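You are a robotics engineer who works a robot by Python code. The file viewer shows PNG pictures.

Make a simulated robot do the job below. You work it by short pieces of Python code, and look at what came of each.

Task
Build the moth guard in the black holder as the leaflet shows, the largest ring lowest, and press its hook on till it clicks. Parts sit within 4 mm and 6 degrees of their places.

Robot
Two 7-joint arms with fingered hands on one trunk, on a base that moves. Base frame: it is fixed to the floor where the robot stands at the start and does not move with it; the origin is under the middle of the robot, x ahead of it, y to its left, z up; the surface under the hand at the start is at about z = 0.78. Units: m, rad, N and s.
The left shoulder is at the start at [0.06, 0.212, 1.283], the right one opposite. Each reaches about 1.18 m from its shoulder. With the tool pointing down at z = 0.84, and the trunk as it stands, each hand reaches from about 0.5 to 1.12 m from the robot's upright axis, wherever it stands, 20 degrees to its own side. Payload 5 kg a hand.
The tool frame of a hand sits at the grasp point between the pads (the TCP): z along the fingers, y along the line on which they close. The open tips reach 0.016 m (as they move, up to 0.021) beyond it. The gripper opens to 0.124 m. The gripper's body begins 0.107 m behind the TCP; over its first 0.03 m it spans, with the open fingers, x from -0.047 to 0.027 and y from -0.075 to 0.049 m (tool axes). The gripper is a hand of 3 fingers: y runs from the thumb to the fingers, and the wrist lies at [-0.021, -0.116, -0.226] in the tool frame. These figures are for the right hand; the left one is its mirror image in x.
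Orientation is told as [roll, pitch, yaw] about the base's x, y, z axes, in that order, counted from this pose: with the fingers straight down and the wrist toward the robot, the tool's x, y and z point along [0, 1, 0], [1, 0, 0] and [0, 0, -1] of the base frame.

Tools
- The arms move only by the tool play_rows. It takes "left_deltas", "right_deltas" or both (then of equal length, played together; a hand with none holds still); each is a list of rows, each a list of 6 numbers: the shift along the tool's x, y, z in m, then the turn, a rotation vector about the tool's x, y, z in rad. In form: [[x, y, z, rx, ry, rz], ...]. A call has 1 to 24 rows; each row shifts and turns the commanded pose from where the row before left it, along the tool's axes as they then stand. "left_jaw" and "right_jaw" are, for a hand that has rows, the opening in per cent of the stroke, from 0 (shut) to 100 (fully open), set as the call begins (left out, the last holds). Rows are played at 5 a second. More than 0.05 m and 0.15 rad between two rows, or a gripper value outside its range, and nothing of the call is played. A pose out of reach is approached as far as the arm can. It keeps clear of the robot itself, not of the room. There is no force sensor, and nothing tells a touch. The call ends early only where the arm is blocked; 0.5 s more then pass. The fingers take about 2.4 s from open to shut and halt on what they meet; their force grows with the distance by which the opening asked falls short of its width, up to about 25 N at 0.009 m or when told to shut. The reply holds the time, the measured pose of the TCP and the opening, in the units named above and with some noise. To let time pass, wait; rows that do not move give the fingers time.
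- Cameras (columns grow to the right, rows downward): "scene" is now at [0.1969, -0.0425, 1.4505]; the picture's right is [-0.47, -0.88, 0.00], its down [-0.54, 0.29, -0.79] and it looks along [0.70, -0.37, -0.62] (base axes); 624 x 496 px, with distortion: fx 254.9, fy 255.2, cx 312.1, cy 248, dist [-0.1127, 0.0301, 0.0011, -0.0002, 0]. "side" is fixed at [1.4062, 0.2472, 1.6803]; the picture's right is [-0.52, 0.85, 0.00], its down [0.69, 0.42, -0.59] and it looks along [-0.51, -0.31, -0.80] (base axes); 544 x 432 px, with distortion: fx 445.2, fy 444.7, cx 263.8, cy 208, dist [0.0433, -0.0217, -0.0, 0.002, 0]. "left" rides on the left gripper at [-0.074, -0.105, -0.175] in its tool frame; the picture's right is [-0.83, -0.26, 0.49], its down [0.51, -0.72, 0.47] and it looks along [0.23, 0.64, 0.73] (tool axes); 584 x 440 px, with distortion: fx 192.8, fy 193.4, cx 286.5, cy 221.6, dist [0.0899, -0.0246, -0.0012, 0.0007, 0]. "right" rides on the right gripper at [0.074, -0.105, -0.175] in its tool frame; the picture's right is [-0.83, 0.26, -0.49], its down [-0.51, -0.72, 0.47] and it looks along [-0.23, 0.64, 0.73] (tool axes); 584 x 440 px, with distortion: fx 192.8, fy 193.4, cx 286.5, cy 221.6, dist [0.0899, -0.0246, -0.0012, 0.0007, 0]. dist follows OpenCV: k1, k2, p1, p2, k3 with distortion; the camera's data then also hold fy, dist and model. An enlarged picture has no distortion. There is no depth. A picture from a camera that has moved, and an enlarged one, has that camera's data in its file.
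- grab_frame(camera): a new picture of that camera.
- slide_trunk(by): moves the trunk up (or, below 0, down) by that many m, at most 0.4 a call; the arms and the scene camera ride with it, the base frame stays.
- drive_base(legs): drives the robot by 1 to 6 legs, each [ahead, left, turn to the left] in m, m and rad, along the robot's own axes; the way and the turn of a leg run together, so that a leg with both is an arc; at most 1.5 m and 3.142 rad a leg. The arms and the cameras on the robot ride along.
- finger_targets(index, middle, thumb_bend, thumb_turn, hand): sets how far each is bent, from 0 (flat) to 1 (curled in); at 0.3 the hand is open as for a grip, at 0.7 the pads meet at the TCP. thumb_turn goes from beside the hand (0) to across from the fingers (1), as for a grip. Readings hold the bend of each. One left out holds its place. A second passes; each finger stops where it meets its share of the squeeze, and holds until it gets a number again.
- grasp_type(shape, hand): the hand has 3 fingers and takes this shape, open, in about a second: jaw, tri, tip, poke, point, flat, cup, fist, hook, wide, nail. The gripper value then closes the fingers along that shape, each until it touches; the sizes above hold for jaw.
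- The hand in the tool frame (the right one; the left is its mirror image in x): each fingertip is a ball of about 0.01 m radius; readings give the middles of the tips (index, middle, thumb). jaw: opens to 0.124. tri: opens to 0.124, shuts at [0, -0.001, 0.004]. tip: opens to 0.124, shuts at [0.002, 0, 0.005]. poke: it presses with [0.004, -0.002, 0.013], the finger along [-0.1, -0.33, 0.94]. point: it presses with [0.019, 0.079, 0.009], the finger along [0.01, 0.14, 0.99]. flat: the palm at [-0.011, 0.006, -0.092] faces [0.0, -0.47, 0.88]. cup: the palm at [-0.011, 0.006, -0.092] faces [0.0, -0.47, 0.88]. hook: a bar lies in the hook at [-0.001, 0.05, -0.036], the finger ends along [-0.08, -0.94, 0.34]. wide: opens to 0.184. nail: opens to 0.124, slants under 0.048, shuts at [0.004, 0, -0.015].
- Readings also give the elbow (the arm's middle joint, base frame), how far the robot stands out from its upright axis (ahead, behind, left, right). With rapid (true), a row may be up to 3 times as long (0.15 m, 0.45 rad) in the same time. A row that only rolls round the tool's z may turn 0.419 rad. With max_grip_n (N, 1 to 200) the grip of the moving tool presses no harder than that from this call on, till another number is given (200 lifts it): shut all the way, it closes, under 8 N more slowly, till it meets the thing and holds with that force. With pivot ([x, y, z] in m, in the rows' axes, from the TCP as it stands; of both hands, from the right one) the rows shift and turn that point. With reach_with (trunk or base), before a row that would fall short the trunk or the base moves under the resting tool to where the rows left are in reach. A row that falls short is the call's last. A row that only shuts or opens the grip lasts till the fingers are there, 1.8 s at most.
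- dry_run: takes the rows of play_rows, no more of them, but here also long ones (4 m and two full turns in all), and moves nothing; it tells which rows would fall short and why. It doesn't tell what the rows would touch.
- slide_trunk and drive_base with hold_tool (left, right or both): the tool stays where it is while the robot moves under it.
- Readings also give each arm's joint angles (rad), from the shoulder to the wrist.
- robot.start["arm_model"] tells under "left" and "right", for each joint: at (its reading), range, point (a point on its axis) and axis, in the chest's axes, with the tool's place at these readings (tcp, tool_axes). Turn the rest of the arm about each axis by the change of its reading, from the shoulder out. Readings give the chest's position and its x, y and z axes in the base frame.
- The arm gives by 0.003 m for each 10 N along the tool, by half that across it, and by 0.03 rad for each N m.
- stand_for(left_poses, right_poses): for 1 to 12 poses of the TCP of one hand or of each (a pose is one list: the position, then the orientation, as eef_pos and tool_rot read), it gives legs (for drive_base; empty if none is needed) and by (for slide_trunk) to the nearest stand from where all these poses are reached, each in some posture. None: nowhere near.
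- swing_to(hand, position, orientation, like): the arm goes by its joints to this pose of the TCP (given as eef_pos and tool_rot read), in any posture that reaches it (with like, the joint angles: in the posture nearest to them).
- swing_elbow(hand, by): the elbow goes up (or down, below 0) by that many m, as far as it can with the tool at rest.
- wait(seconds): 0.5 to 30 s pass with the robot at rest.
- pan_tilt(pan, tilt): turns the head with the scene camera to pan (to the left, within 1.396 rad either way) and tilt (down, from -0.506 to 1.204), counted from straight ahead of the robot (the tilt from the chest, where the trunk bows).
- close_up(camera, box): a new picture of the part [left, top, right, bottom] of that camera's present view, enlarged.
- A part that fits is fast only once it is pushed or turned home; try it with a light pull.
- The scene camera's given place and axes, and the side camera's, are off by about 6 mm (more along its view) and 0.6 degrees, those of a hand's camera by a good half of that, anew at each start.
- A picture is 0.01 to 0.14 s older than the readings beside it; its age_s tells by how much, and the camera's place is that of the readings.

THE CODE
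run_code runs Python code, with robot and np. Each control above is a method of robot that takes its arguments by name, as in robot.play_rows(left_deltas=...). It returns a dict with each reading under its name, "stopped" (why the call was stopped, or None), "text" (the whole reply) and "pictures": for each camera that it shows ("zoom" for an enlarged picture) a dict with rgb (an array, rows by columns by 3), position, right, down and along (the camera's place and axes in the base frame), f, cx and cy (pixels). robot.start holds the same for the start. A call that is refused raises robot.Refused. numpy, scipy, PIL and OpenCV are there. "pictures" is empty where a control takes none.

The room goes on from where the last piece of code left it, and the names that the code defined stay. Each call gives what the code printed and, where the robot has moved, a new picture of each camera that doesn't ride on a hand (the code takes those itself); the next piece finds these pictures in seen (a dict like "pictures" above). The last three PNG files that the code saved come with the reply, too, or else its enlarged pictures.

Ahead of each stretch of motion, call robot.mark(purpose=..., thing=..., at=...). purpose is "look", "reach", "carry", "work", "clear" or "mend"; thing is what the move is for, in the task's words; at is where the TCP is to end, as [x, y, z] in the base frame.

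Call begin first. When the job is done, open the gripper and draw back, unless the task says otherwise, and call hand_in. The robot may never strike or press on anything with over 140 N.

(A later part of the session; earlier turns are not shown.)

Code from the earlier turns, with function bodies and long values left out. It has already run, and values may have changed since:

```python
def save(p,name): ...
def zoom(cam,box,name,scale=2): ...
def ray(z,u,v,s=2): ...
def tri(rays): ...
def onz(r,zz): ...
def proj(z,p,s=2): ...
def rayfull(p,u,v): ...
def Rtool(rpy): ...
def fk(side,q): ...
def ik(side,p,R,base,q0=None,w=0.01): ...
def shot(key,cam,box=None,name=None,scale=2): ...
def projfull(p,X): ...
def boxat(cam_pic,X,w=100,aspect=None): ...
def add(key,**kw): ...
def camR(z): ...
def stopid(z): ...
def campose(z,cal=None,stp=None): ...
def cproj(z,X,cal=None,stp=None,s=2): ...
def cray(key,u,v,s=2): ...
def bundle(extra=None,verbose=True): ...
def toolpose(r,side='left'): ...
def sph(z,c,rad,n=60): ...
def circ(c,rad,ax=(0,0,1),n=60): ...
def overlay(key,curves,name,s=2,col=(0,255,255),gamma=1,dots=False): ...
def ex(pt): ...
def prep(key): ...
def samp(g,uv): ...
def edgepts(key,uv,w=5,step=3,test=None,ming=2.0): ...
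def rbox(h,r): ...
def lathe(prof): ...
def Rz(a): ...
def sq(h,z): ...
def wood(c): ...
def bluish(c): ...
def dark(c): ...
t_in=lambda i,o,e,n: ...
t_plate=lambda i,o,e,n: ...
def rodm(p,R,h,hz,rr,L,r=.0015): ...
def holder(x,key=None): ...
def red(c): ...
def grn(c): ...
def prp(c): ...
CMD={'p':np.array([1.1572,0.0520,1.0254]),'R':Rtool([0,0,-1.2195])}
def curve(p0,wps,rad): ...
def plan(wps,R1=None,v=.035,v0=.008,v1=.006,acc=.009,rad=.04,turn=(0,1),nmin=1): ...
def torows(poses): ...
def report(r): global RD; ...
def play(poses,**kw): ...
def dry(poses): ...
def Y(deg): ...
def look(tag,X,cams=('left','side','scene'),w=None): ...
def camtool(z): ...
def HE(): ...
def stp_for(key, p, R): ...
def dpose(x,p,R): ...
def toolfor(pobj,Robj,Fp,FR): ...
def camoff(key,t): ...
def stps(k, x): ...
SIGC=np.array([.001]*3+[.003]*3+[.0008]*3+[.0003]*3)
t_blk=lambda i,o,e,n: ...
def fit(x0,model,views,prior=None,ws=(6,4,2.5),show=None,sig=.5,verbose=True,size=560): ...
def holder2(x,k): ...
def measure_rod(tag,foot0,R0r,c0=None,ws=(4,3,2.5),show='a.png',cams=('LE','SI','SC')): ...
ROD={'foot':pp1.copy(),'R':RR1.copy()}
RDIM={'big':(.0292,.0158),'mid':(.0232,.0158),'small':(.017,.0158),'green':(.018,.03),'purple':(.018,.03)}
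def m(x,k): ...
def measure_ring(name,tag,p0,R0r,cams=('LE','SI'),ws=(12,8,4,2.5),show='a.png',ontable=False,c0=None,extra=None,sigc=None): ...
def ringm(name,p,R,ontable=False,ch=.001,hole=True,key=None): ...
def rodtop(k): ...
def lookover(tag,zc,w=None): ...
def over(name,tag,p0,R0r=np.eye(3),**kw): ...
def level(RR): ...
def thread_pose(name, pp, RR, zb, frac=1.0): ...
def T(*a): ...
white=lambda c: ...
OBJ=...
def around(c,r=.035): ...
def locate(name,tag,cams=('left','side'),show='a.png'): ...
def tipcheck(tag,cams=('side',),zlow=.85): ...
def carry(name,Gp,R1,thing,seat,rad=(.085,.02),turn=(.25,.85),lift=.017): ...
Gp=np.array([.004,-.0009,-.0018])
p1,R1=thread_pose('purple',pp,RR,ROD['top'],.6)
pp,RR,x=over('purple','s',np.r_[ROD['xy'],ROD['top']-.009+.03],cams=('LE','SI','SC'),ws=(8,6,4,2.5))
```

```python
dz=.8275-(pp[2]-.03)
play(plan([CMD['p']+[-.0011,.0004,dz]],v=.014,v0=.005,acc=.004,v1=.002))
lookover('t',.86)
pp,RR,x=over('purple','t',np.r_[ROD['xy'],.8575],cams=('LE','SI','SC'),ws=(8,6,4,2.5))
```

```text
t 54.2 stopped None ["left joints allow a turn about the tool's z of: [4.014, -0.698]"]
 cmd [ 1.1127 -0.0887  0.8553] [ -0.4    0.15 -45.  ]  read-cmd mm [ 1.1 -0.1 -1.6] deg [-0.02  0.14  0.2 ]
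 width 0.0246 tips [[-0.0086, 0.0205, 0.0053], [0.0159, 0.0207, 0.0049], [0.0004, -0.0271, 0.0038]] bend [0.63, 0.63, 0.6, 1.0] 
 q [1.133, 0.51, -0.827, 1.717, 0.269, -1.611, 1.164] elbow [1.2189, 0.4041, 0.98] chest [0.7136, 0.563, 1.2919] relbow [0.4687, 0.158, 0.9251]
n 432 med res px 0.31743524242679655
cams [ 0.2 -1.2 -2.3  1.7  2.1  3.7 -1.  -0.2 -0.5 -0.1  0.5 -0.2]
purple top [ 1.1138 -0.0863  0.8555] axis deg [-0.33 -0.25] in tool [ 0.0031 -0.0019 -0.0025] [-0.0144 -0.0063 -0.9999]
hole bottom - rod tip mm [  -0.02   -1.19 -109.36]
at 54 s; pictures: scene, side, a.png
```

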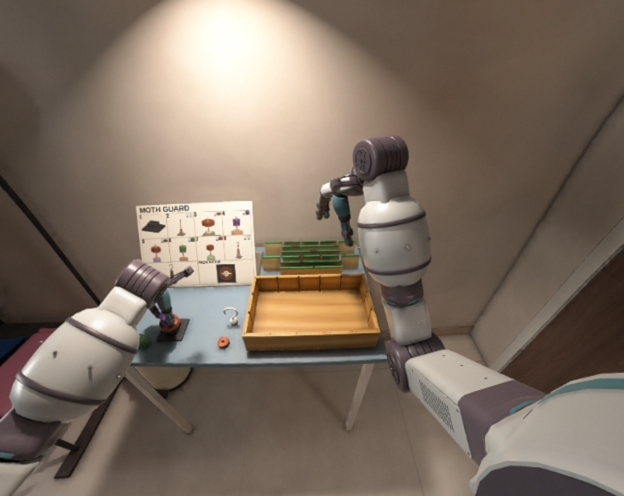

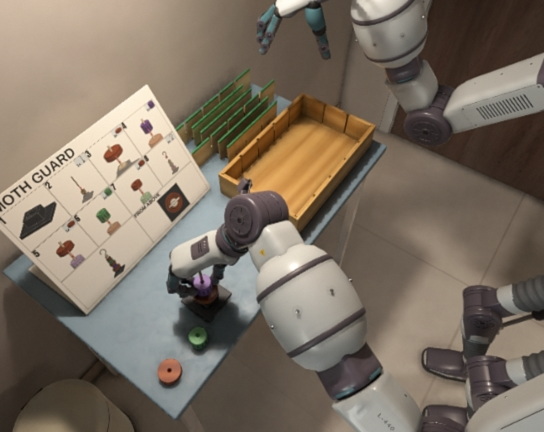

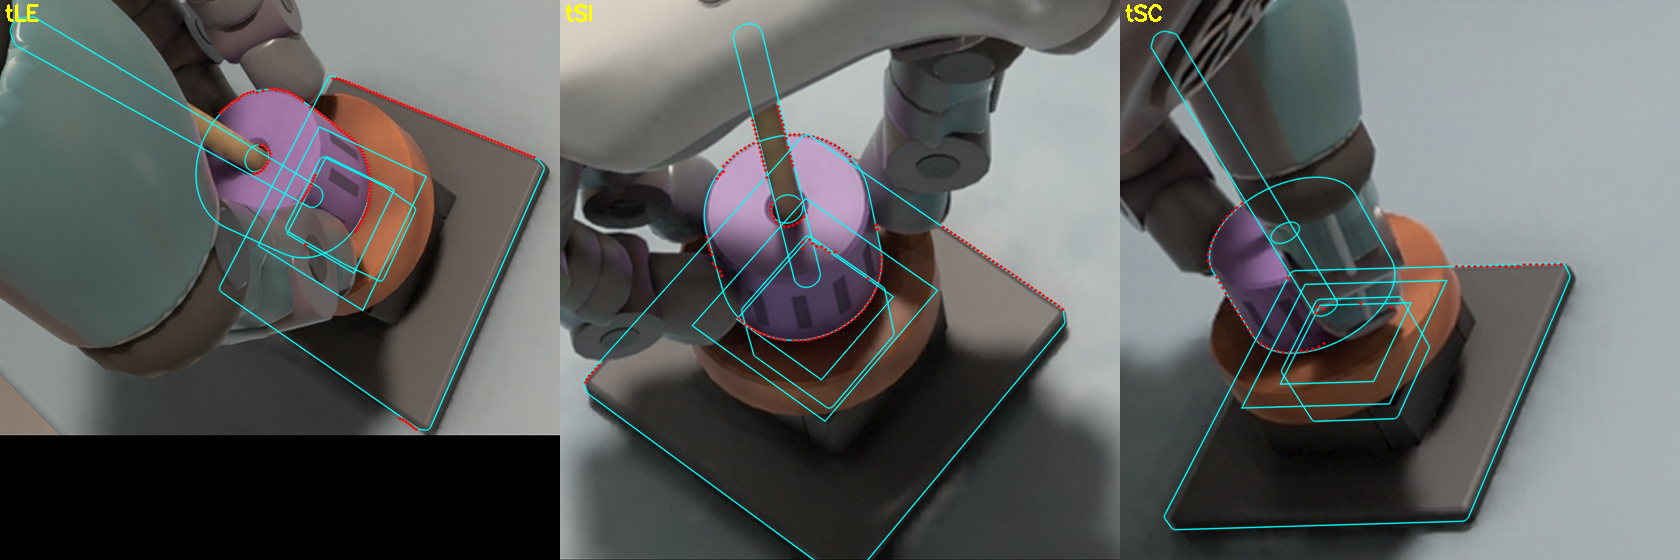

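```python
def leave_and_reach(name,Rg,ztcp,jaw0,jaw1,thing0,thing1,ztop=.975,zover=.95,rad=(.045,.07),off=(.0038,0.0)):
    robot.mark(purpose='clear',thing=thing0,at=[float(CMD['p'][0]),float(CMD['p'][1]),ztop])
    play([(CMD['p'].copy(),CMD['R'].copy())]*3,left_jaw=jaw0)
    tgt=np.r_[OBJ[name][:2],ztcp]-Rg@[off[0],off[1],0]
    ps=plan([np.r_[CMD['p'][:2],ztop],np.r_[tgt[:2],zover],tgt],Rg,v=.034,v1=.004,acc=.008,rad=list(rad),turn=(.25,.7)); dry(ps)
    robot.mark(purpose='reach',thing=thing1,at=tgt.tolist())
    play(ps,left_jaw=jaw1)
Rg=Y(-52)
leave_and_reach('mid',Rg,.7988,44,52,'purple capsule','middle ring')
pt_=locate('mid','u')
overlay('uLE',[],'c.png',gamma=.7);
print(tipcheck('v',cams=('scene',)))
```

```text
t 56.1 stopped None ["left joints allow a turn about the tool's z of: [4.014, -0.698]"]
 cmd [ 1.1127 -0.0887  0.8553] [ -0.4    0.15 -45.  ]  read-cmd mm [ 1.6  0.3 -1.4] deg [-0.02  0.14  0.2 ]
 width 0.0533 tips [[-0.0081, 0.0372, 0.0048], [0.0159, 0.0367, 0.0049], [-0.0005, -0.0385, 0.0036]] bend [0.52, 0.52, 0.53, 1.0] 
 q [1.133, 0.51, -0.827, 1.716, 0.269, -1.611, 1.164] elbow [1.2189, 0.4041, 0.98] chest [0.7137, 0.5628, 1.2918] relbow [0.4687, 0.158, 0.9251]
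16 rows; every row is in reach
left fingertips at the last pose, as now bent (base frame): [[1.294, -0.088, 0.793], [1.313, -0.073, 0.793], [1.254, -0.024, 0.794]]
t 59.6 stopped None ["left joints allow a turn about the tool's z of: [3.491, -1.222]"]
 cmd [ 1.2762 -0.055   0.7988] [  0.   0. -52.]  read-cmd mm [ 1.5  0.8 -1.9] deg [0.03 0.24 0.09]
 width 0.0627 tips [[-0.0082, 0.042, 0.0046], [0.0168, 0.0421, 0.0046], [0.0003, -0.0423, 0.0038]] bend [0.49, 0.49, 0.5, 1.0] 
 q [1.033, 0.702, -0.705, 1.59, 0.414, -1.269, 0.894] elbow [1.2742, 0.4871, 0.9905] chest [0.7133, 0.564, 1.2903] relbow [0.4709, 0.1592, 0.9247]
n 171 med res px 0.34938317445136136
[ 0.9 -0.3 -0.5  0.3  0.5 -0.1  0.   0.   0.   0.4 -0.2  0. ]
mid in tool [ 0.0033 -0.0008  0.003 ]
n 80 med res px 0.10920810429431071
tip shift mm [ 0.47 -0.07] [ 0.   0.  -0.  -0.   0.  -0.   0.3 -0.1  0.3  0.   0.   0. ]
[ 0.0005 -0.0001]
at 60 s; pictures: scene, side, a.png, c.png, b.png
```

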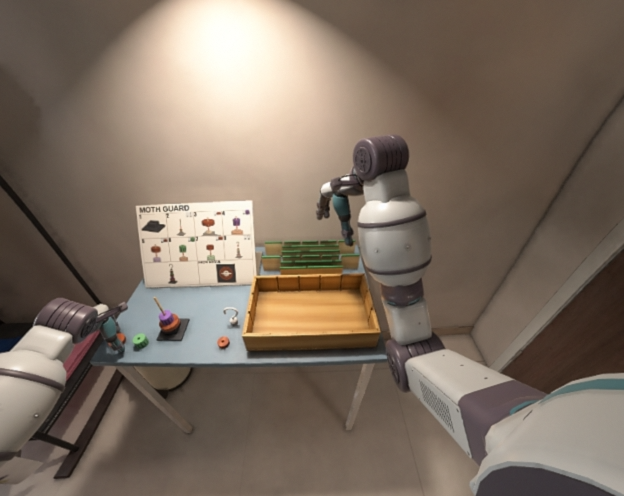

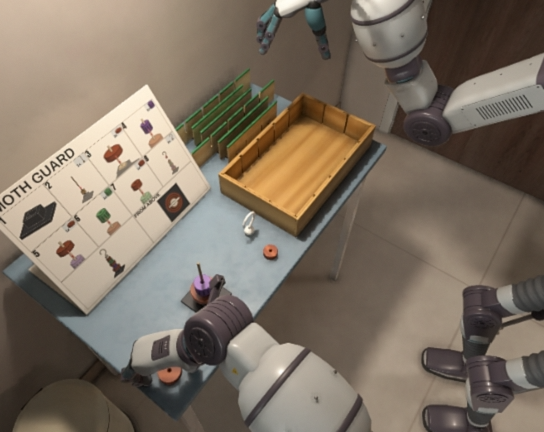

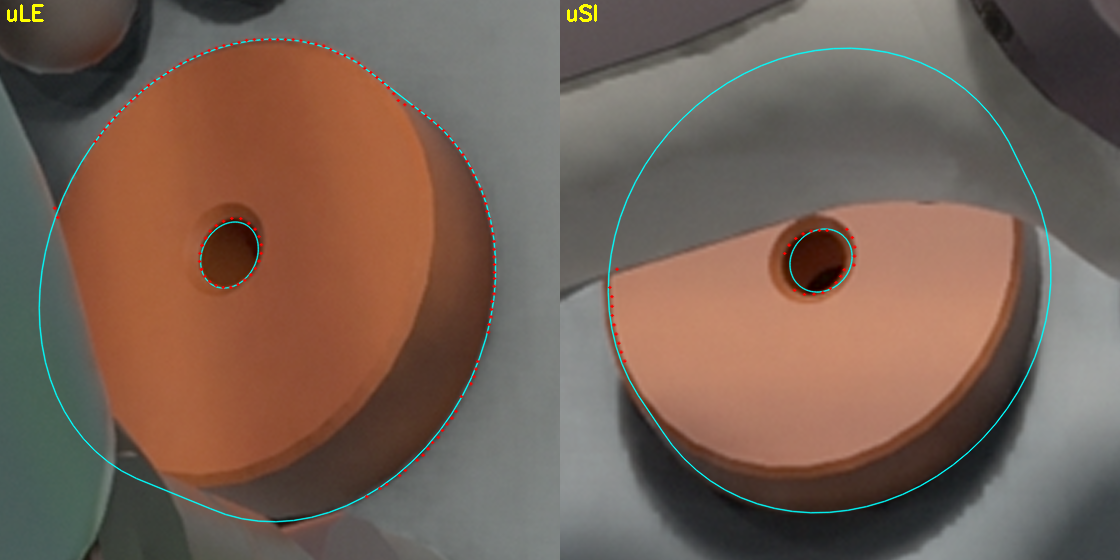

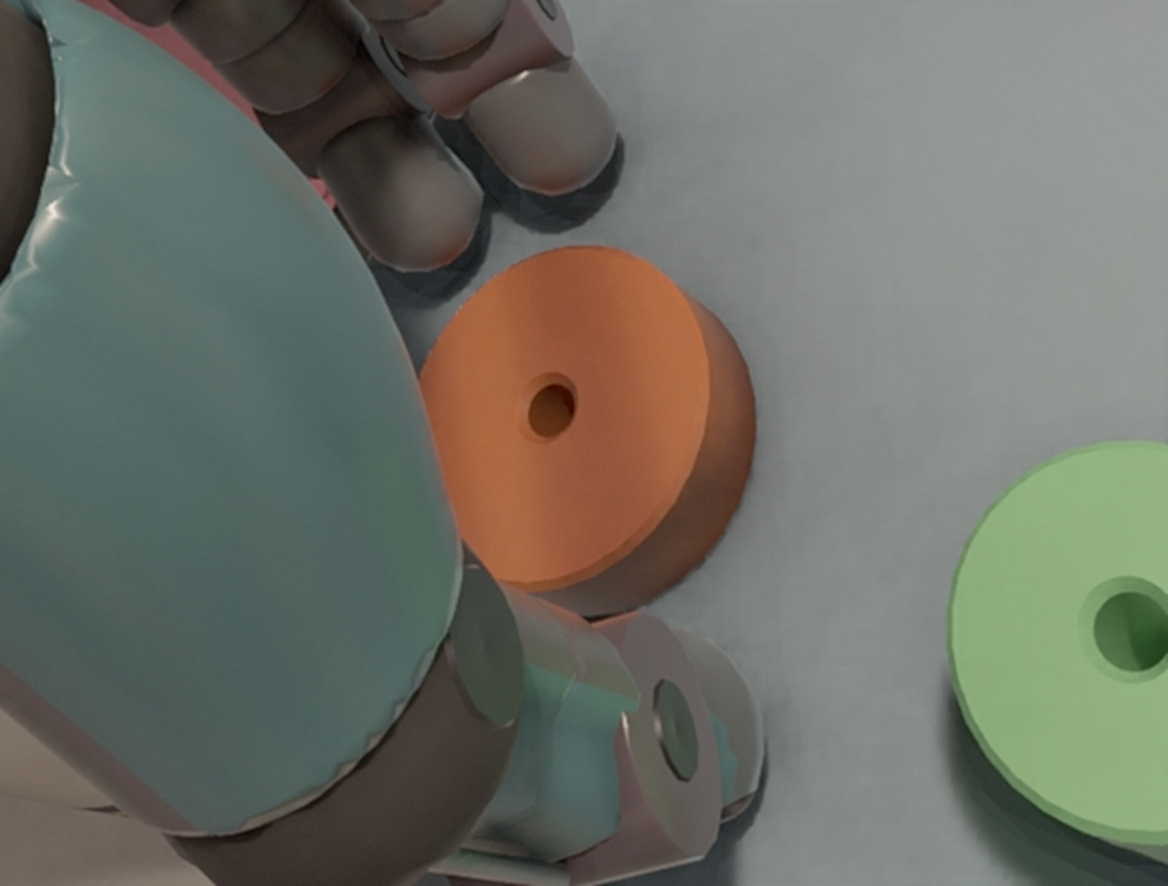

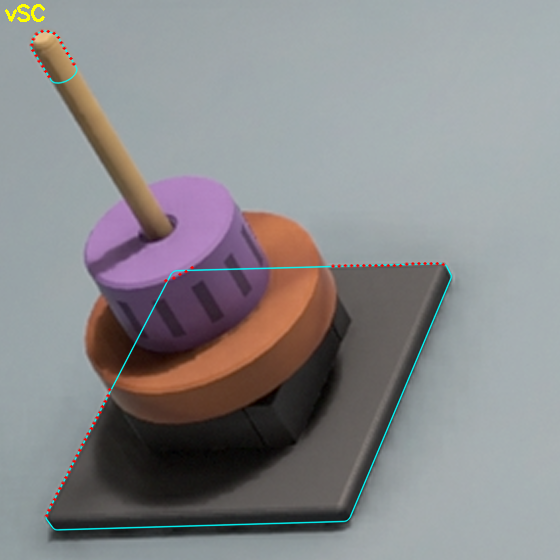

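```python
CMD['p']=pt_+[0,0,-.0005]
p1=np.r_[CMD['p'][:2],.7960]+Rg@[-.0003,-.0004,0]
play([(p1,Rg)]*7,left_jaw=0,max_grip_n=7.5)
look('w',around(OBJ['mid']),cams=('left','side'))
pp,RR,x=measure_ring('mid','w',OBJ['mid'],np.eye(3),sigc=SIGC*.4)
```

```text
t 61.1 stopped None ["left joints allow a turn about the tool's z of: [3.491, -1.222]"]
 cmd [ 1.2766 -0.0552  0.796 ] [  0.   0. -52.]  read-cmd mm [1.1 0.4 0.9] deg [-0.13  0.26  0.09]
 width 0.039 tips [[-0.0087, 0.0274, 0.0047], [0.0162, 0.0277, 0.0045], [0.0004, -0.0313, 0.0028]] bend [0.58, 0.58, 0.57, 1.0] 
 q [1.031, 0.702, -0.703, 1.59, 0.412, -1.265, 0.895] elbow [1.2791, 0.4894, 0.9918] chest [0.7132, 0.564, 1.2902] relbow [0.4709, 0.1592, 0.9247]
n 206 med res px 0.2957263319010508
cams [ 0.1 -0.9  0.2 -0.1  0.  -0.  -0.   0.  -0.  -0.   0.1 -0. ]
mid top [ 1.2795 -0.0532  0.7945] axis deg [-0.21 -0.11] in tool [ 0.0039 -0.0006  0.0017] [-0.0042 -0.0008 -1.    ]
at 61 s; pictures: scene, side, a.png
```

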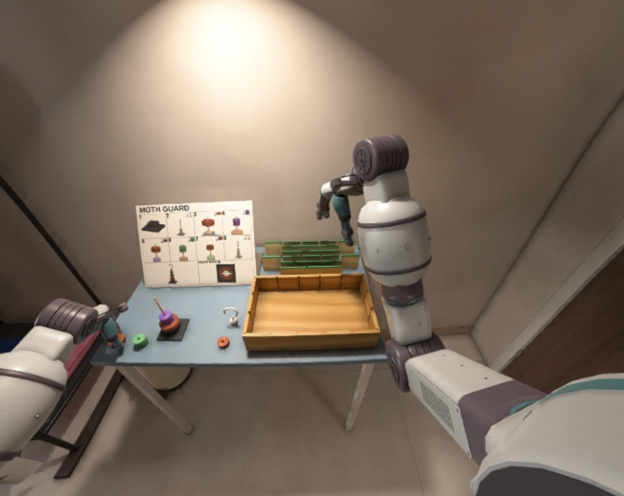

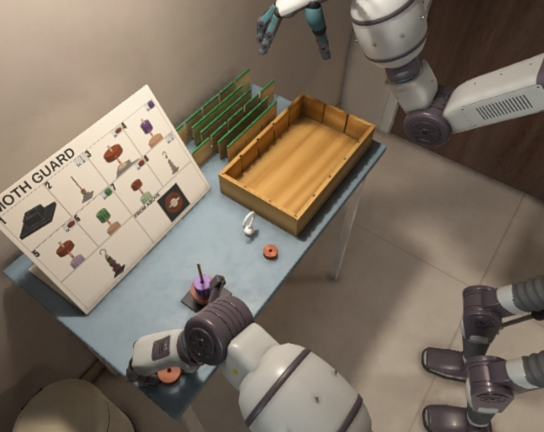

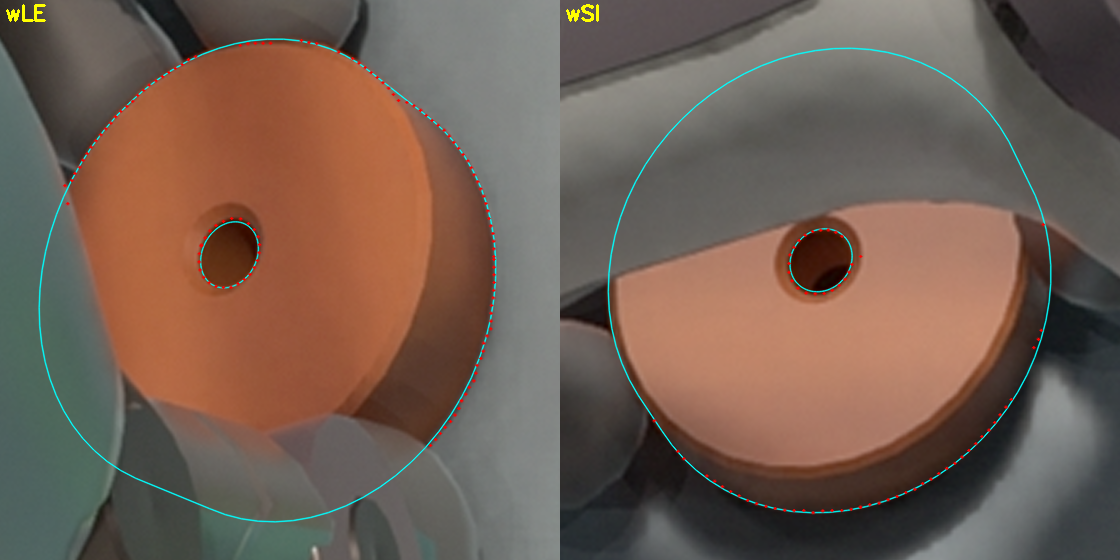

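```python
ROD['xy']=np.array([1.1143,-.0850])
CMD['p']=CMD['p']+[.0002,-.0005,0]
Gp=np.array([.0039,-.001,.0008])
carry('mid',Gp,Y(-45),'middle ring onto the rod',.857)
lookover('x',.955)
pp,RR,x=over('mid','x',CMD['p']+CMD['R']@Gp,cams=('LE','SI','SC'),ws=(10,7,4,2.5))
```

```text
15 rows; every row is in reach
left fingertips at the last pose, as now bent (base frame): [[1.126, -0.112, 0.951], [1.143, -0.095, 0.951], [1.09, -0.065, 0.954]]
t 64.6 stopped None ["left joints allow a turn about the tool's z of: [4.189, -0.349]"]
 cmd [ 1.1122 -0.0885  0.9565] [  0.   0. -45.]  read-cmd mm [0.7 1.9 1.1] deg [ 0.04 -0.12 -0.09]
 width 0.0379 tips [[-0.0078, 0.0278, 0.0054], [0.0152, 0.0279, 0.0038], [0.0006, -0.0314, 0.0042]] bend [0.58, 0.58, 0.58, 1.0] 
 q [1.243, 0.508, -0.782, 1.796, 0.344, -1.778, 1.119] elbow [1.2322, 0.3746, 1.0145] chest [0.7132, 0.564, 1.2904] relbow [0.4709, 0.1592, 0.9247]
n 496 med res px 0.17752427714201957
cams [-0.9  0.4  0.6  1.9 -1.1  0.4  0.3 -0.2  0.4  0.1  0.3 -0.1]
mid top [ 1.1139 -0.0851  0.9563] axis deg [-0.38 -0.85] in tool [ 0.0039 -0.0004  0.0009] [-0.0131  0.0052 -0.9999]
hole bottom - rod tip mm [-0.28  0.16  5.58]
at 65 s; pictures: scene, side, a.png
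```

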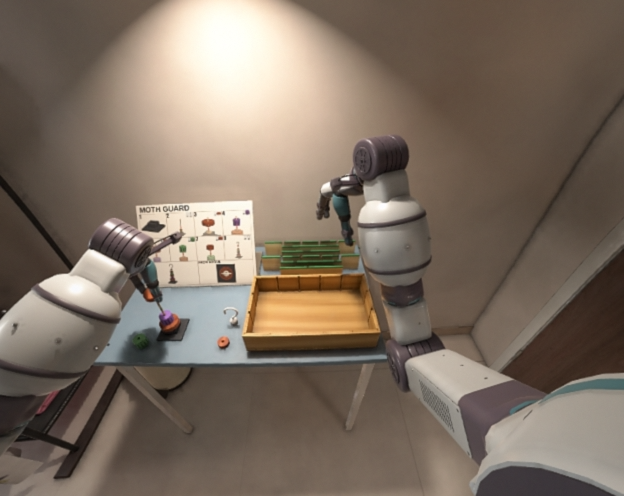

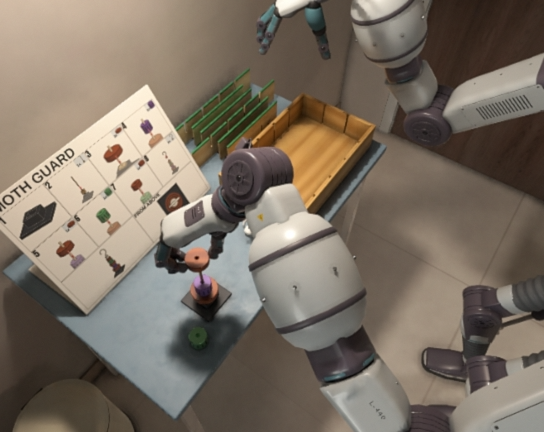

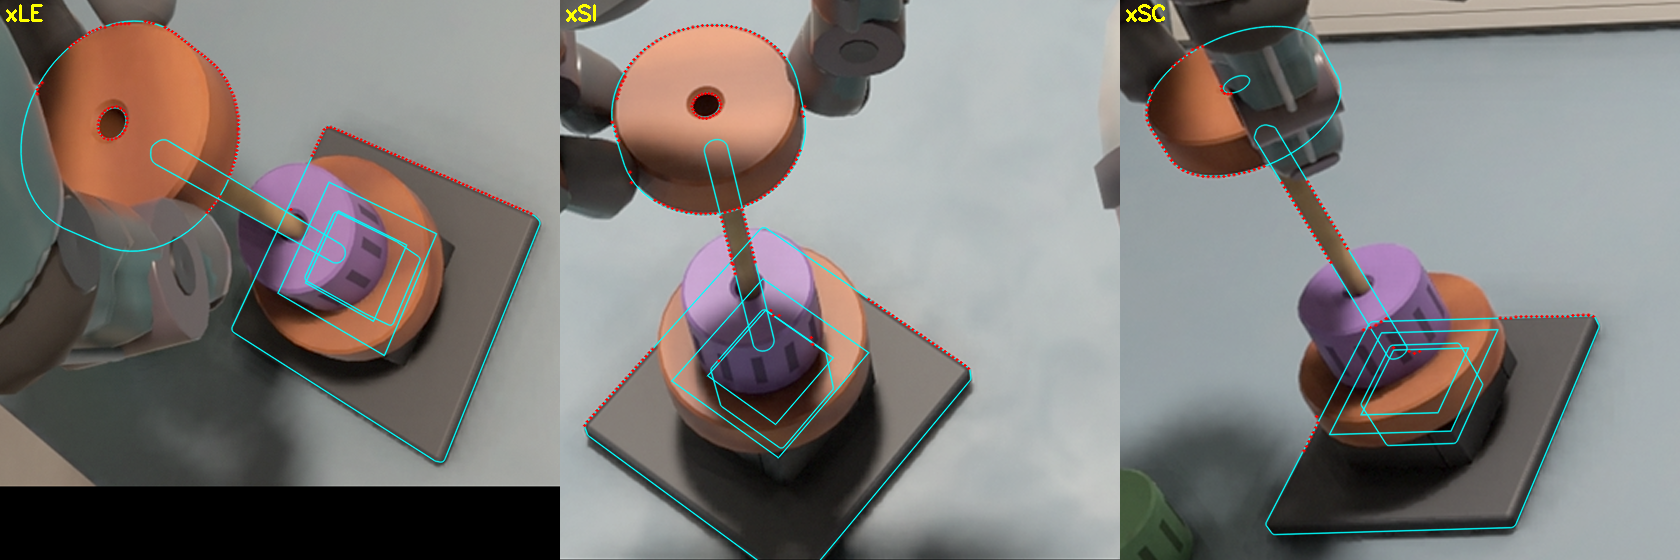

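```python
def slide(name,pp,RR,seat,frac=.5,drift=(-.0003,0)):
    p1,R1=thread_pose(name,pp,RR,ROD['top'],frac); D=seat-ROD['top']
    ds=[.003,.0005,-.002,-.0055]; rest=D-ds[-1]
    for n in range(1,20):
        k=np.arange(n); st=np.minimum(np.minimum(.006+.004*k,.002+.004*(n-1-k)),.014)
        if st.sum()>=-rest: break
    ds+=list(ds[-1]+rest*np.cumsum(st)/st.sum())
    play([(p1+[drift[0]*max(0,d/D),drift[1]*max(0,d/D),d],R1) for d in ds])
slide('mid',pp,RR,.8578)
lookover('y',.875)
pp,RR,x=over('mid','y',np.r_[ROD['xy'],.8736],cams=('LE','SI','SC'),ws=(8,6,4,2.5))
```

```text
t 67.2 stopped None ["left joints allow a turn about the tool's z of: [4.014, -0.524]"]
 cmd [ 1.1123 -0.0885  0.8738] [ -0.44  -0.16 -45.  ]  read-cmd mm [ 0.4  0.8 -0. ] deg [ 0.14  0.01 -0.15]
 width 0.0379 tips [[-0.0078, 0.0278, 0.0054], [0.0152, 0.0279, 0.0038], [-0.0012, -0.0316, 0.0039]] bend [0.58, 0.58, 0.58, 1.0] 
 q [1.147, 0.51, -0.815, 1.744, 0.274, -1.646, 1.152] elbow [1.2222, 0.3999, 0.9827] chest [0.7137, 0.5622, 1.2906] relbow [0.472, 0.1588, 0.9232]
n 419 med res px 0.20730471490336821
cams [-0.6  0.3  0.4  2.6 -1.9 -1.   0.3  0.   0.2  0.2  0.2 -0.1]
mid top [ 1.1136 -0.0853  0.8736] axis deg [-0.59 -0.36] in tool [ 0.0034 -0.0007  0.0007] [-0.0162 -0.0005 -0.9999]
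hole bottom - rod tip mm [ -0.56  -0.18 -77.1 ]
at 67 s; pictures: scene, side, a.png
```

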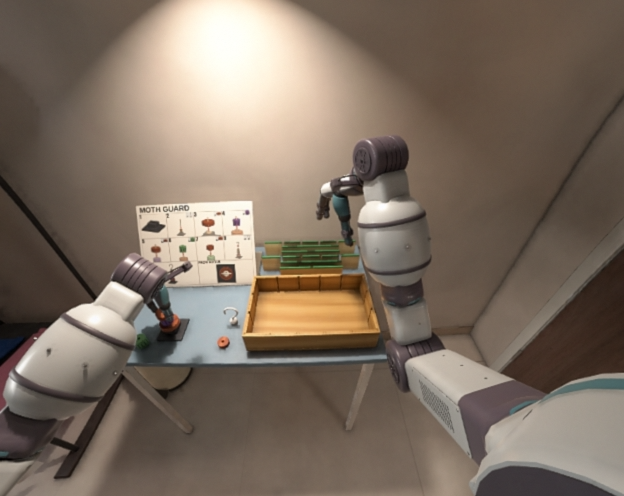

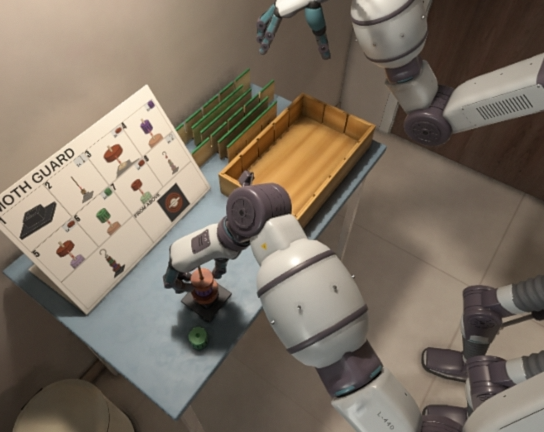

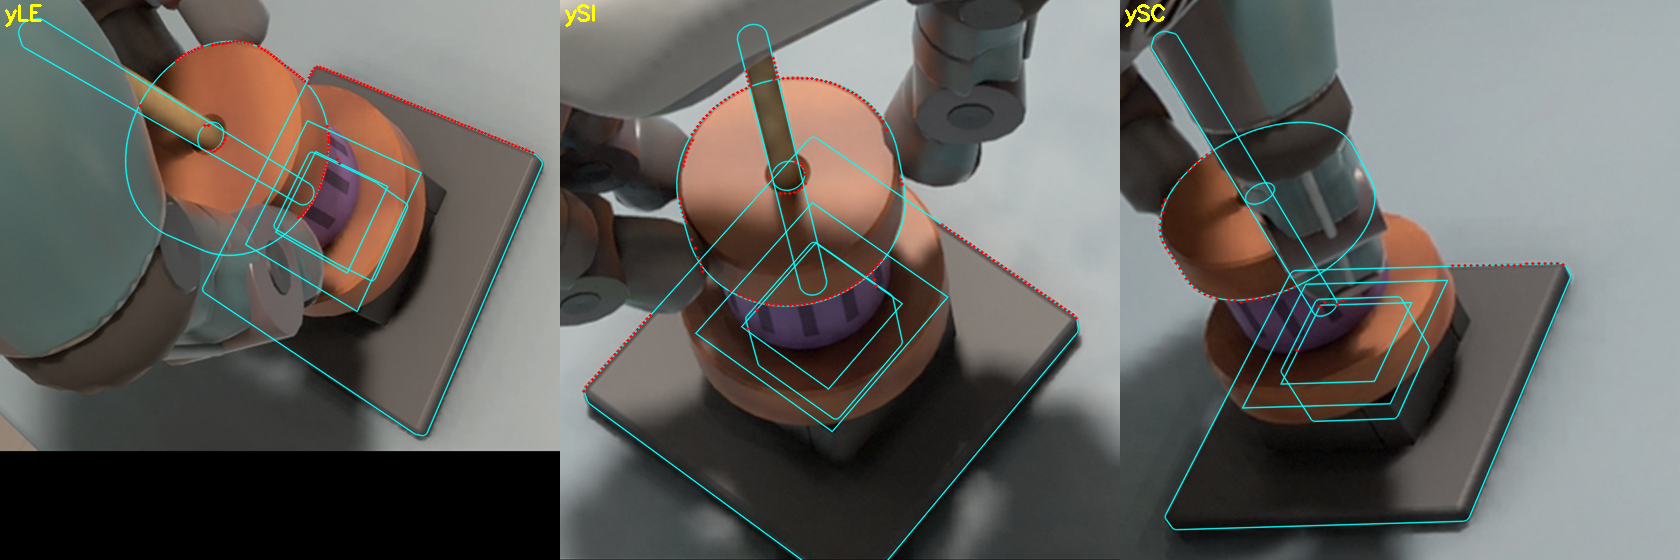

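```python
Rg=Y(-50)
leave_and_reach('green',Rg,.8075,50,45,'middle ring','green capsule',ztop=.97,zover=.962,rad=(.03,.045))
pt_=locate('green','A')
overlay('ALE',[],'c.png',gamma=.7);
print(tipcheck('B',cams=('scene',)))
```

```text
t 69.2 stopped None ["left joints allow a turn about the tool's z of: [4.014, -0.524]"]
 cmd [ 1.1123 -0.0885  0.8738] [ -0.44  -0.16 -45.  ]  read-cmd mm [ 0.5  0.9 -0. ] deg [ 0.06 -0.07 -0.15]
 width 0.0595 tips [[-0.0084, 0.0408, 0.0047], [0.0164, 0.0396, 0.0045], [0.0006, -0.0412, 0.0041]] bend [0.5, 0.5, 0.51, 1.0] 
 q [1.147, 0.51, -0.815, 1.745, 0.272, -1.646, 1.152] elbow [1.2225, 0.4002, 0.9844] chest [0.7138, 0.5622, 1.2906] relbow [0.472, 0.1588, 0.9232]
14 rows; every row is in reach
left fingertips at the last pose, as now bent (base frame): [[1.214, -0.08, 0.802], [1.233, -0.064, 0.802], [1.168, -0.012, 0.803]]
t 72.4 stopped None ["left joints allow a turn about the tool's z of: [3.84, -1.92]"]
 cmd [ 1.1951 -0.0448  0.8075] [  0.   0. -50.]  read-cmd mm [ 0.1  3.2 -0.4] deg [0.1  0.24 0.04]
 width 0.0559 tips [[-0.0095, 0.0379, 0.0052], [0.0157, 0.0379, 0.0061], [-0.0003, -0.0387, 0.0043]] bend [0.52, 0.52, 0.52, 1.0] 
 q [1.018, 0.663, -0.759, 1.737, 0.332, -1.417, 1.044] elbow [1.2633, 0.4828, 0.9807] chest [0.7138, 0.5621, 1.2903] relbow [0.4683, 0.1595, 0.9232]
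n 174 med res px 0.34124152368781324
[ 0.3  1.5 -0.8 -0.7 -0.   0.   0.   0.   0.  -0.3  0.1  0. ]
green in tool [ 0.0027  0.001  -0.0028]
n 68 med res px 0.11748336495304557
tip shift mm [ 0.22 -0.03] [ 0.  -0.  -0.  -0.   0.   0.   0.4 -0.1  0.3  0.   0.   0. ]
[ 0.0002 -0.    ]
at 72 s; pictures: scene, side, a.png, c.png, b.png
```

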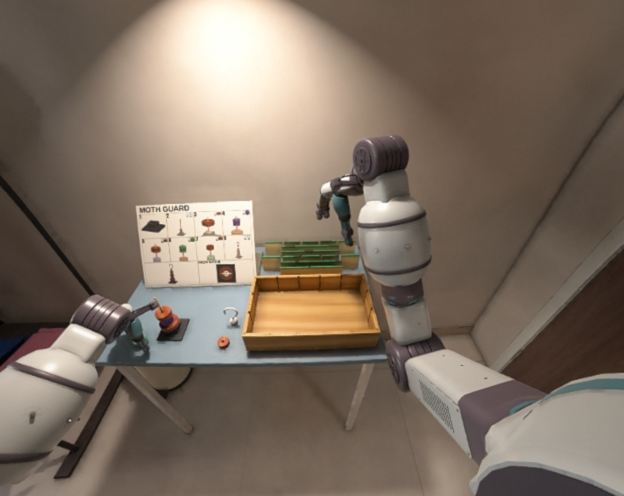

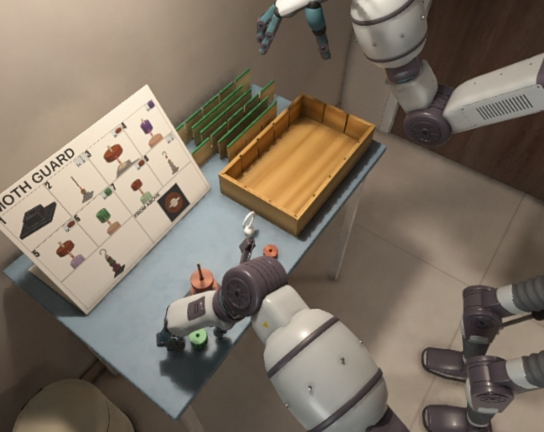

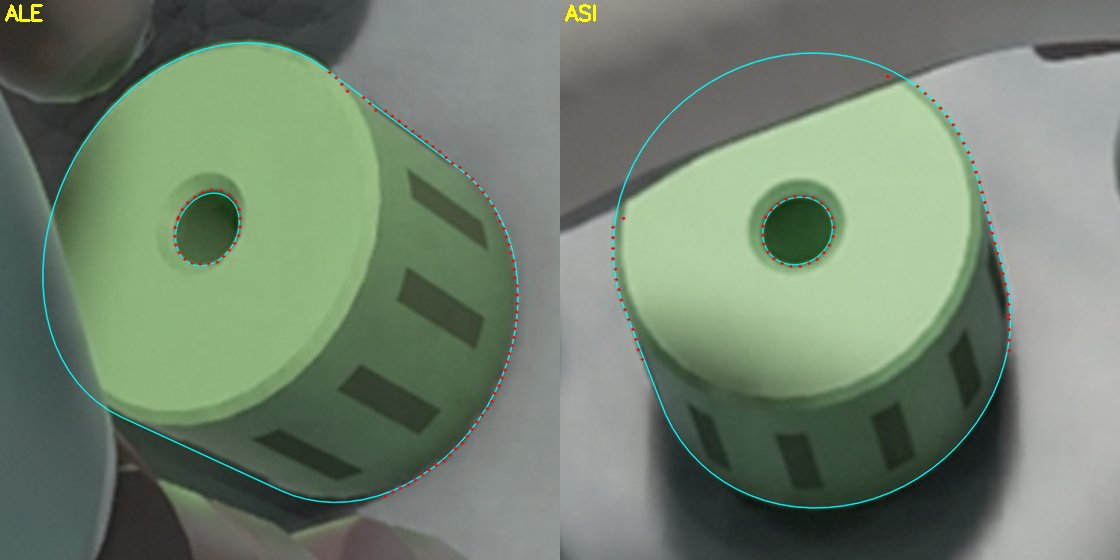

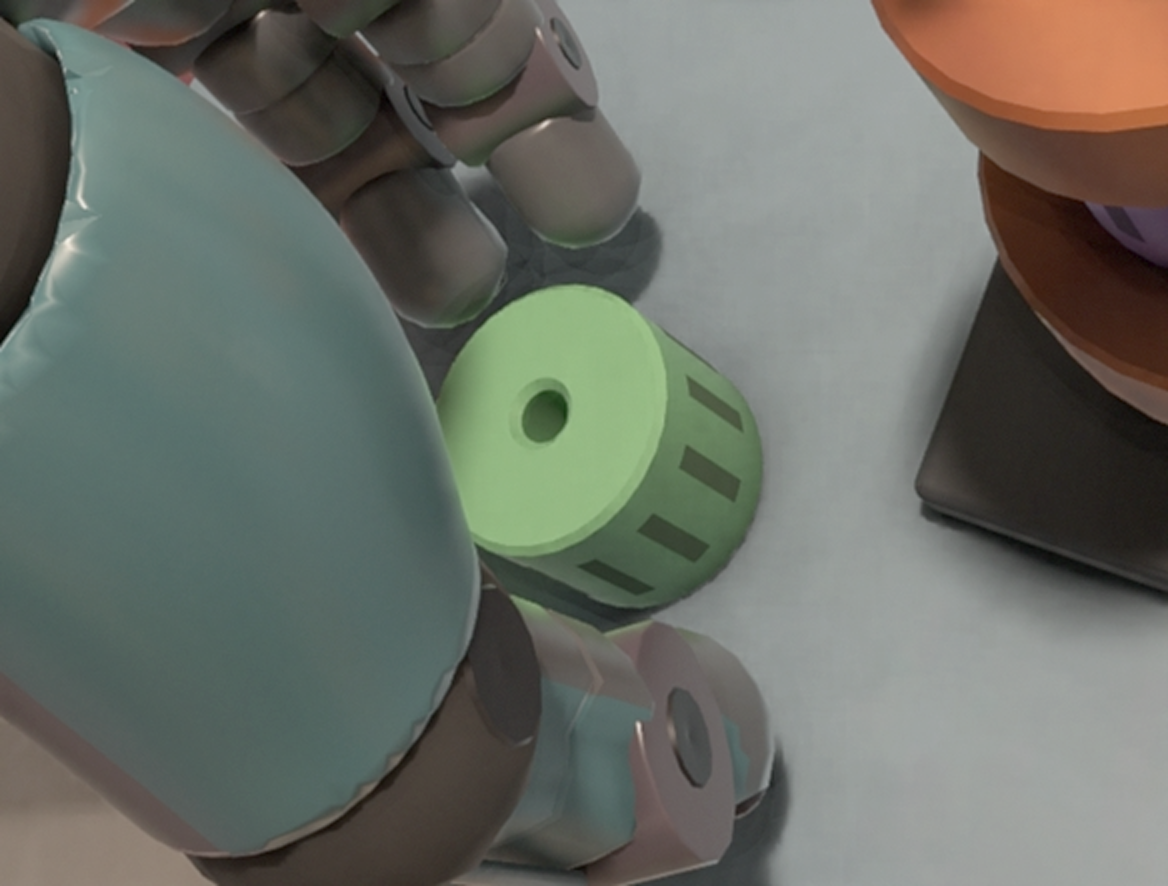

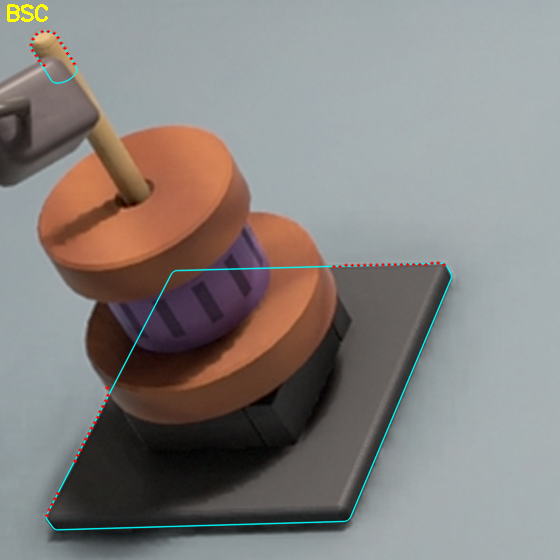

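```python
CMD['p']=pt_.copy()
p1=CMD['p']+Rg@[-.0009,.0012,0]
play([(p1,Rg)]*8,left_jaw=0,max_grip_n=7.5)
look('C',around(OBJ['green']),cams=('left','side'))
pp,RR,x=measure_ring('green','C',OBJ['green'],np.eye(3),sigc=SIGC*.4)
```

```text
t 74.1 stopped None ["left joints allow a turn about the tool's z of: [3.84, -1.92]"]
 cmd [ 1.1954 -0.0449  0.8067] [  0.   0. -50.]  read-cmd mm [0.3 0.4 1.4] deg [-0.02  0.21  0.04]
 width 0.0252 tips [[-0.009, 0.0202, 0.0046], [0.0161, 0.0221, 0.0051], [-0.0001, -0.0273, 0.0043]] bend [0.63, 0.62, 0.61, 1.0] 
 q [1.021, 0.66, -0.759, 1.73, 0.332, -1.414, 1.04] elbow [1.2632, 0.4785, 0.9797] chest [0.7138, 0.5621, 1.2903] relbow [0.4683, 0.1595, 0.9232]
n 183 med res px 0.28547112280020315
cams [ 0.3 -0.7  0.2 -0.1 -0.  -0.  -0.  -0.   0.  -0.   0.1 -0. ]
green top [ 1.1978 -0.0416  0.8093] axis deg [-0.06  0.06] in tool [ 0.0042 -0.0017 -0.0025] [-0.0003 -0.0014 -1.    ]
at 74 s; pictures: scene, side, a.png
```

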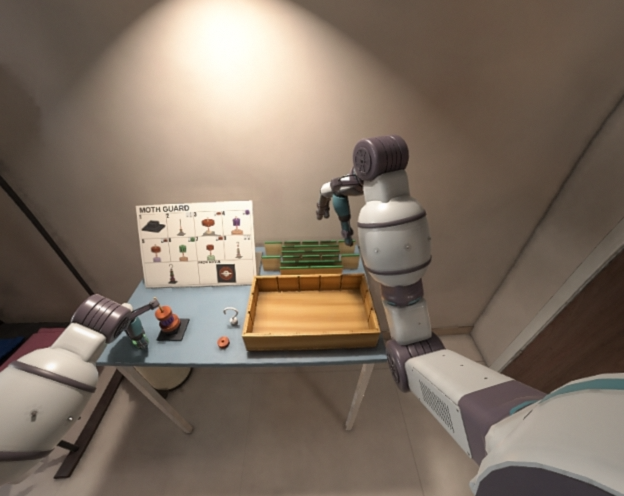

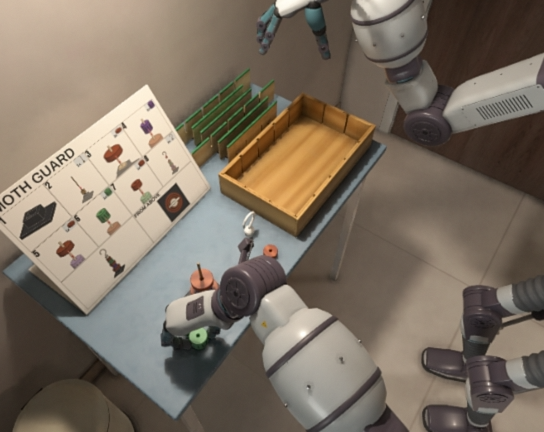

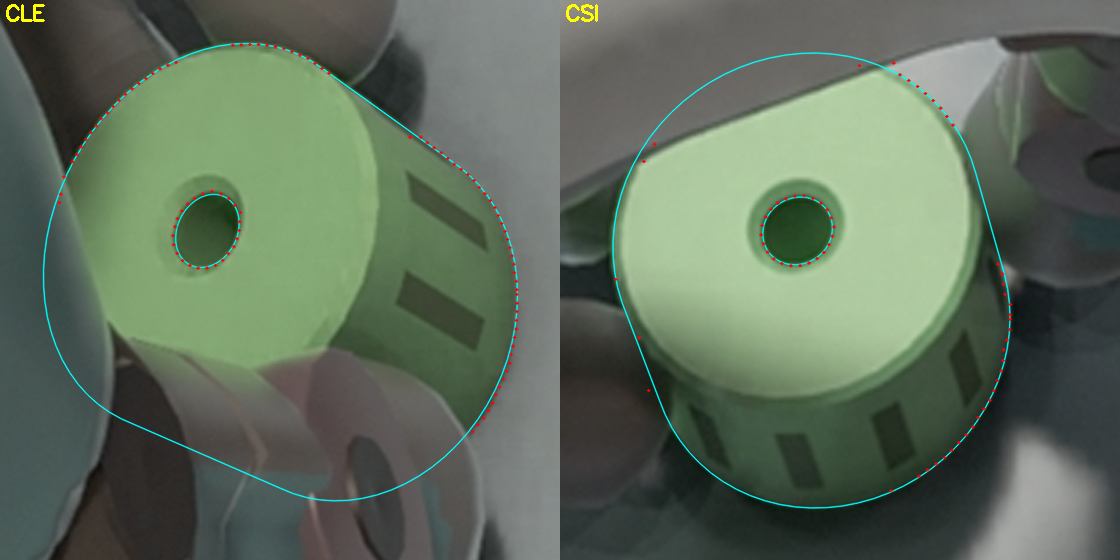

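```python
CMD['p']=CMD['p']+[.0003,-.0005,.0002]
Gp=np.array([.0039,-.0018,-.0026])
carry('green',Gp,Y(-45),'green capsule onto the rod',.873,rad=(.045,.02),lift=.014)
lookover('D',.965)
pp,RR,x=over('green','D',CMD['p']+CMD['R']@Gp,cams=('LE','SI','SC'),ws=(10,7,4,2.5))
```

```text
13 rows; every row is in reach
left fingertips at the last pose, as now bent (base frame): [[1.12, -0.109, 0.963], [1.139, -0.093, 0.963], [1.093, -0.07, 0.964]]
t 77.1 stopped None ["left joints allow a turn about the tool's z of: [4.189, -0.349]"]
 cmd [ 1.1128 -0.089   0.9673] [  0.   0. -45.]  read-cmd mm [-0.5 -1.   0.6] deg [0.04 0.12 0.02]
 width 0.0247 tips [[-0.0077, 0.0204, 0.0059], [0.0146, 0.0217, 0.005], [0.0002, -0.0264, 0.0032]] bend [0.63, 0.62, 0.61, 1.0] 
 q [1.255, 0.499, -0.773, 1.794, 0.347, -1.794, 1.112] elbow [1.2286, 0.3692, 1.0182] chest [0.7142, 0.5631, 1.29] relbow [0.4707, 0.162, 0.9228]
n 473 med res px 0.2631351528047805
cams [-1.1 -1.8 -0.1 -1.8  1.  -3.7  0.1 -0.3  0.4  0.2  0.3 -0.1]
green top [ 1.1134 -0.0868  0.9699] axis deg [-1.02 -1.89] in tool [ 0.0041 -0.0016 -0.0027] [-0.0379  0.0114 -0.9992]
hole bottom - rod tip mm [-0.33 -0.81  5.  ]
at 77 s; pictures: scene, side, a.png
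```

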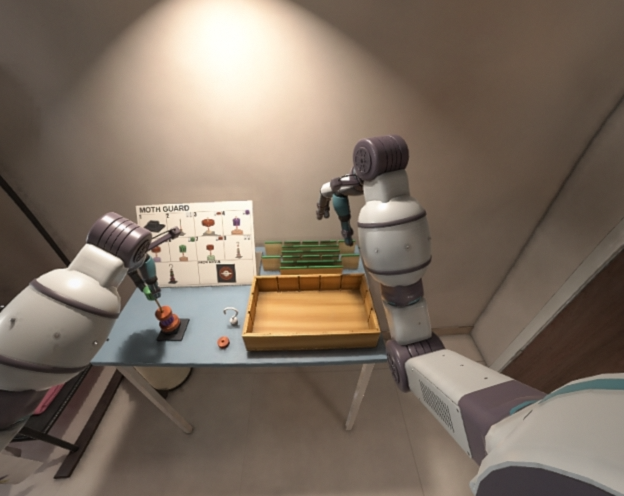

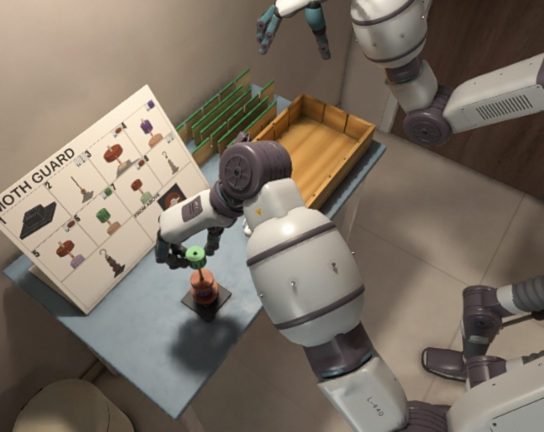

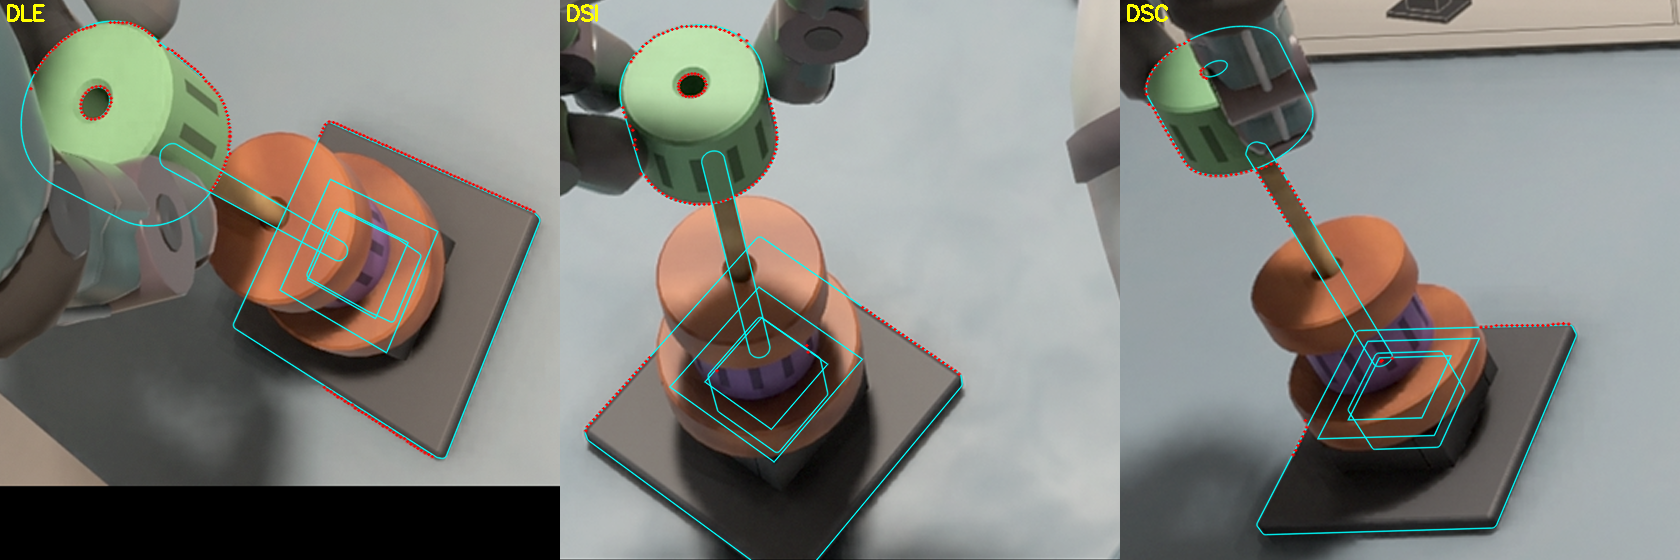

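```python
slide('green',pp,RR,.8738,frac=.85,drift=(0,0))
lookover('E',.9)
pp,RR,x=over('green','E',np.r_[ROD['xy'],.9038],cams=('LE','SI','SC'),ws=(8,6,4,2.5))
```

```text
t 79.5 stopped None ["left joints allow a turn about the tool's z of: [4.014, -0.524]"]
 cmd [ 1.1136 -0.0875  0.9013] [ -1.75  -0.52 -44.99]  read-cmd mm [-0.1  0.5  0.6] deg [ 0.19 -0.02 -0.04]
 width 0.0247 tips [[-0.0077, 0.0204, 0.0059], [0.0146, 0.0217, 0.005], [0.0002, -0.0264, 0.0032]] bend [0.63, 0.62, 0.61, 1.0] 
 q [1.168, 0.52, -0.799, 1.773, 0.302, -1.67, 1.155] elbow [1.2274, 0.3986, 0.992] chest [0.7123, 0.5626, 1.2914] relbow [0.4694, 0.158, 0.9258]
n 442 med res px 0.2653080212792158
cams [-0.6 -1.3 -0.7  5.4 -1.8  1.5 -0.3 -0.3  0.   0.2 -0.  -0. ]
green top [ 1.1144 -0.0844  0.9036] axis deg [-0.15 -0.36] in tool [ 0.004  -0.002  -0.0031] [-0.0318  0.0092 -0.9995]
hole bottom - rod tip mm [  0.18   0.74 -61.29]
at 80 s; pictures: scene, side, a.png
```

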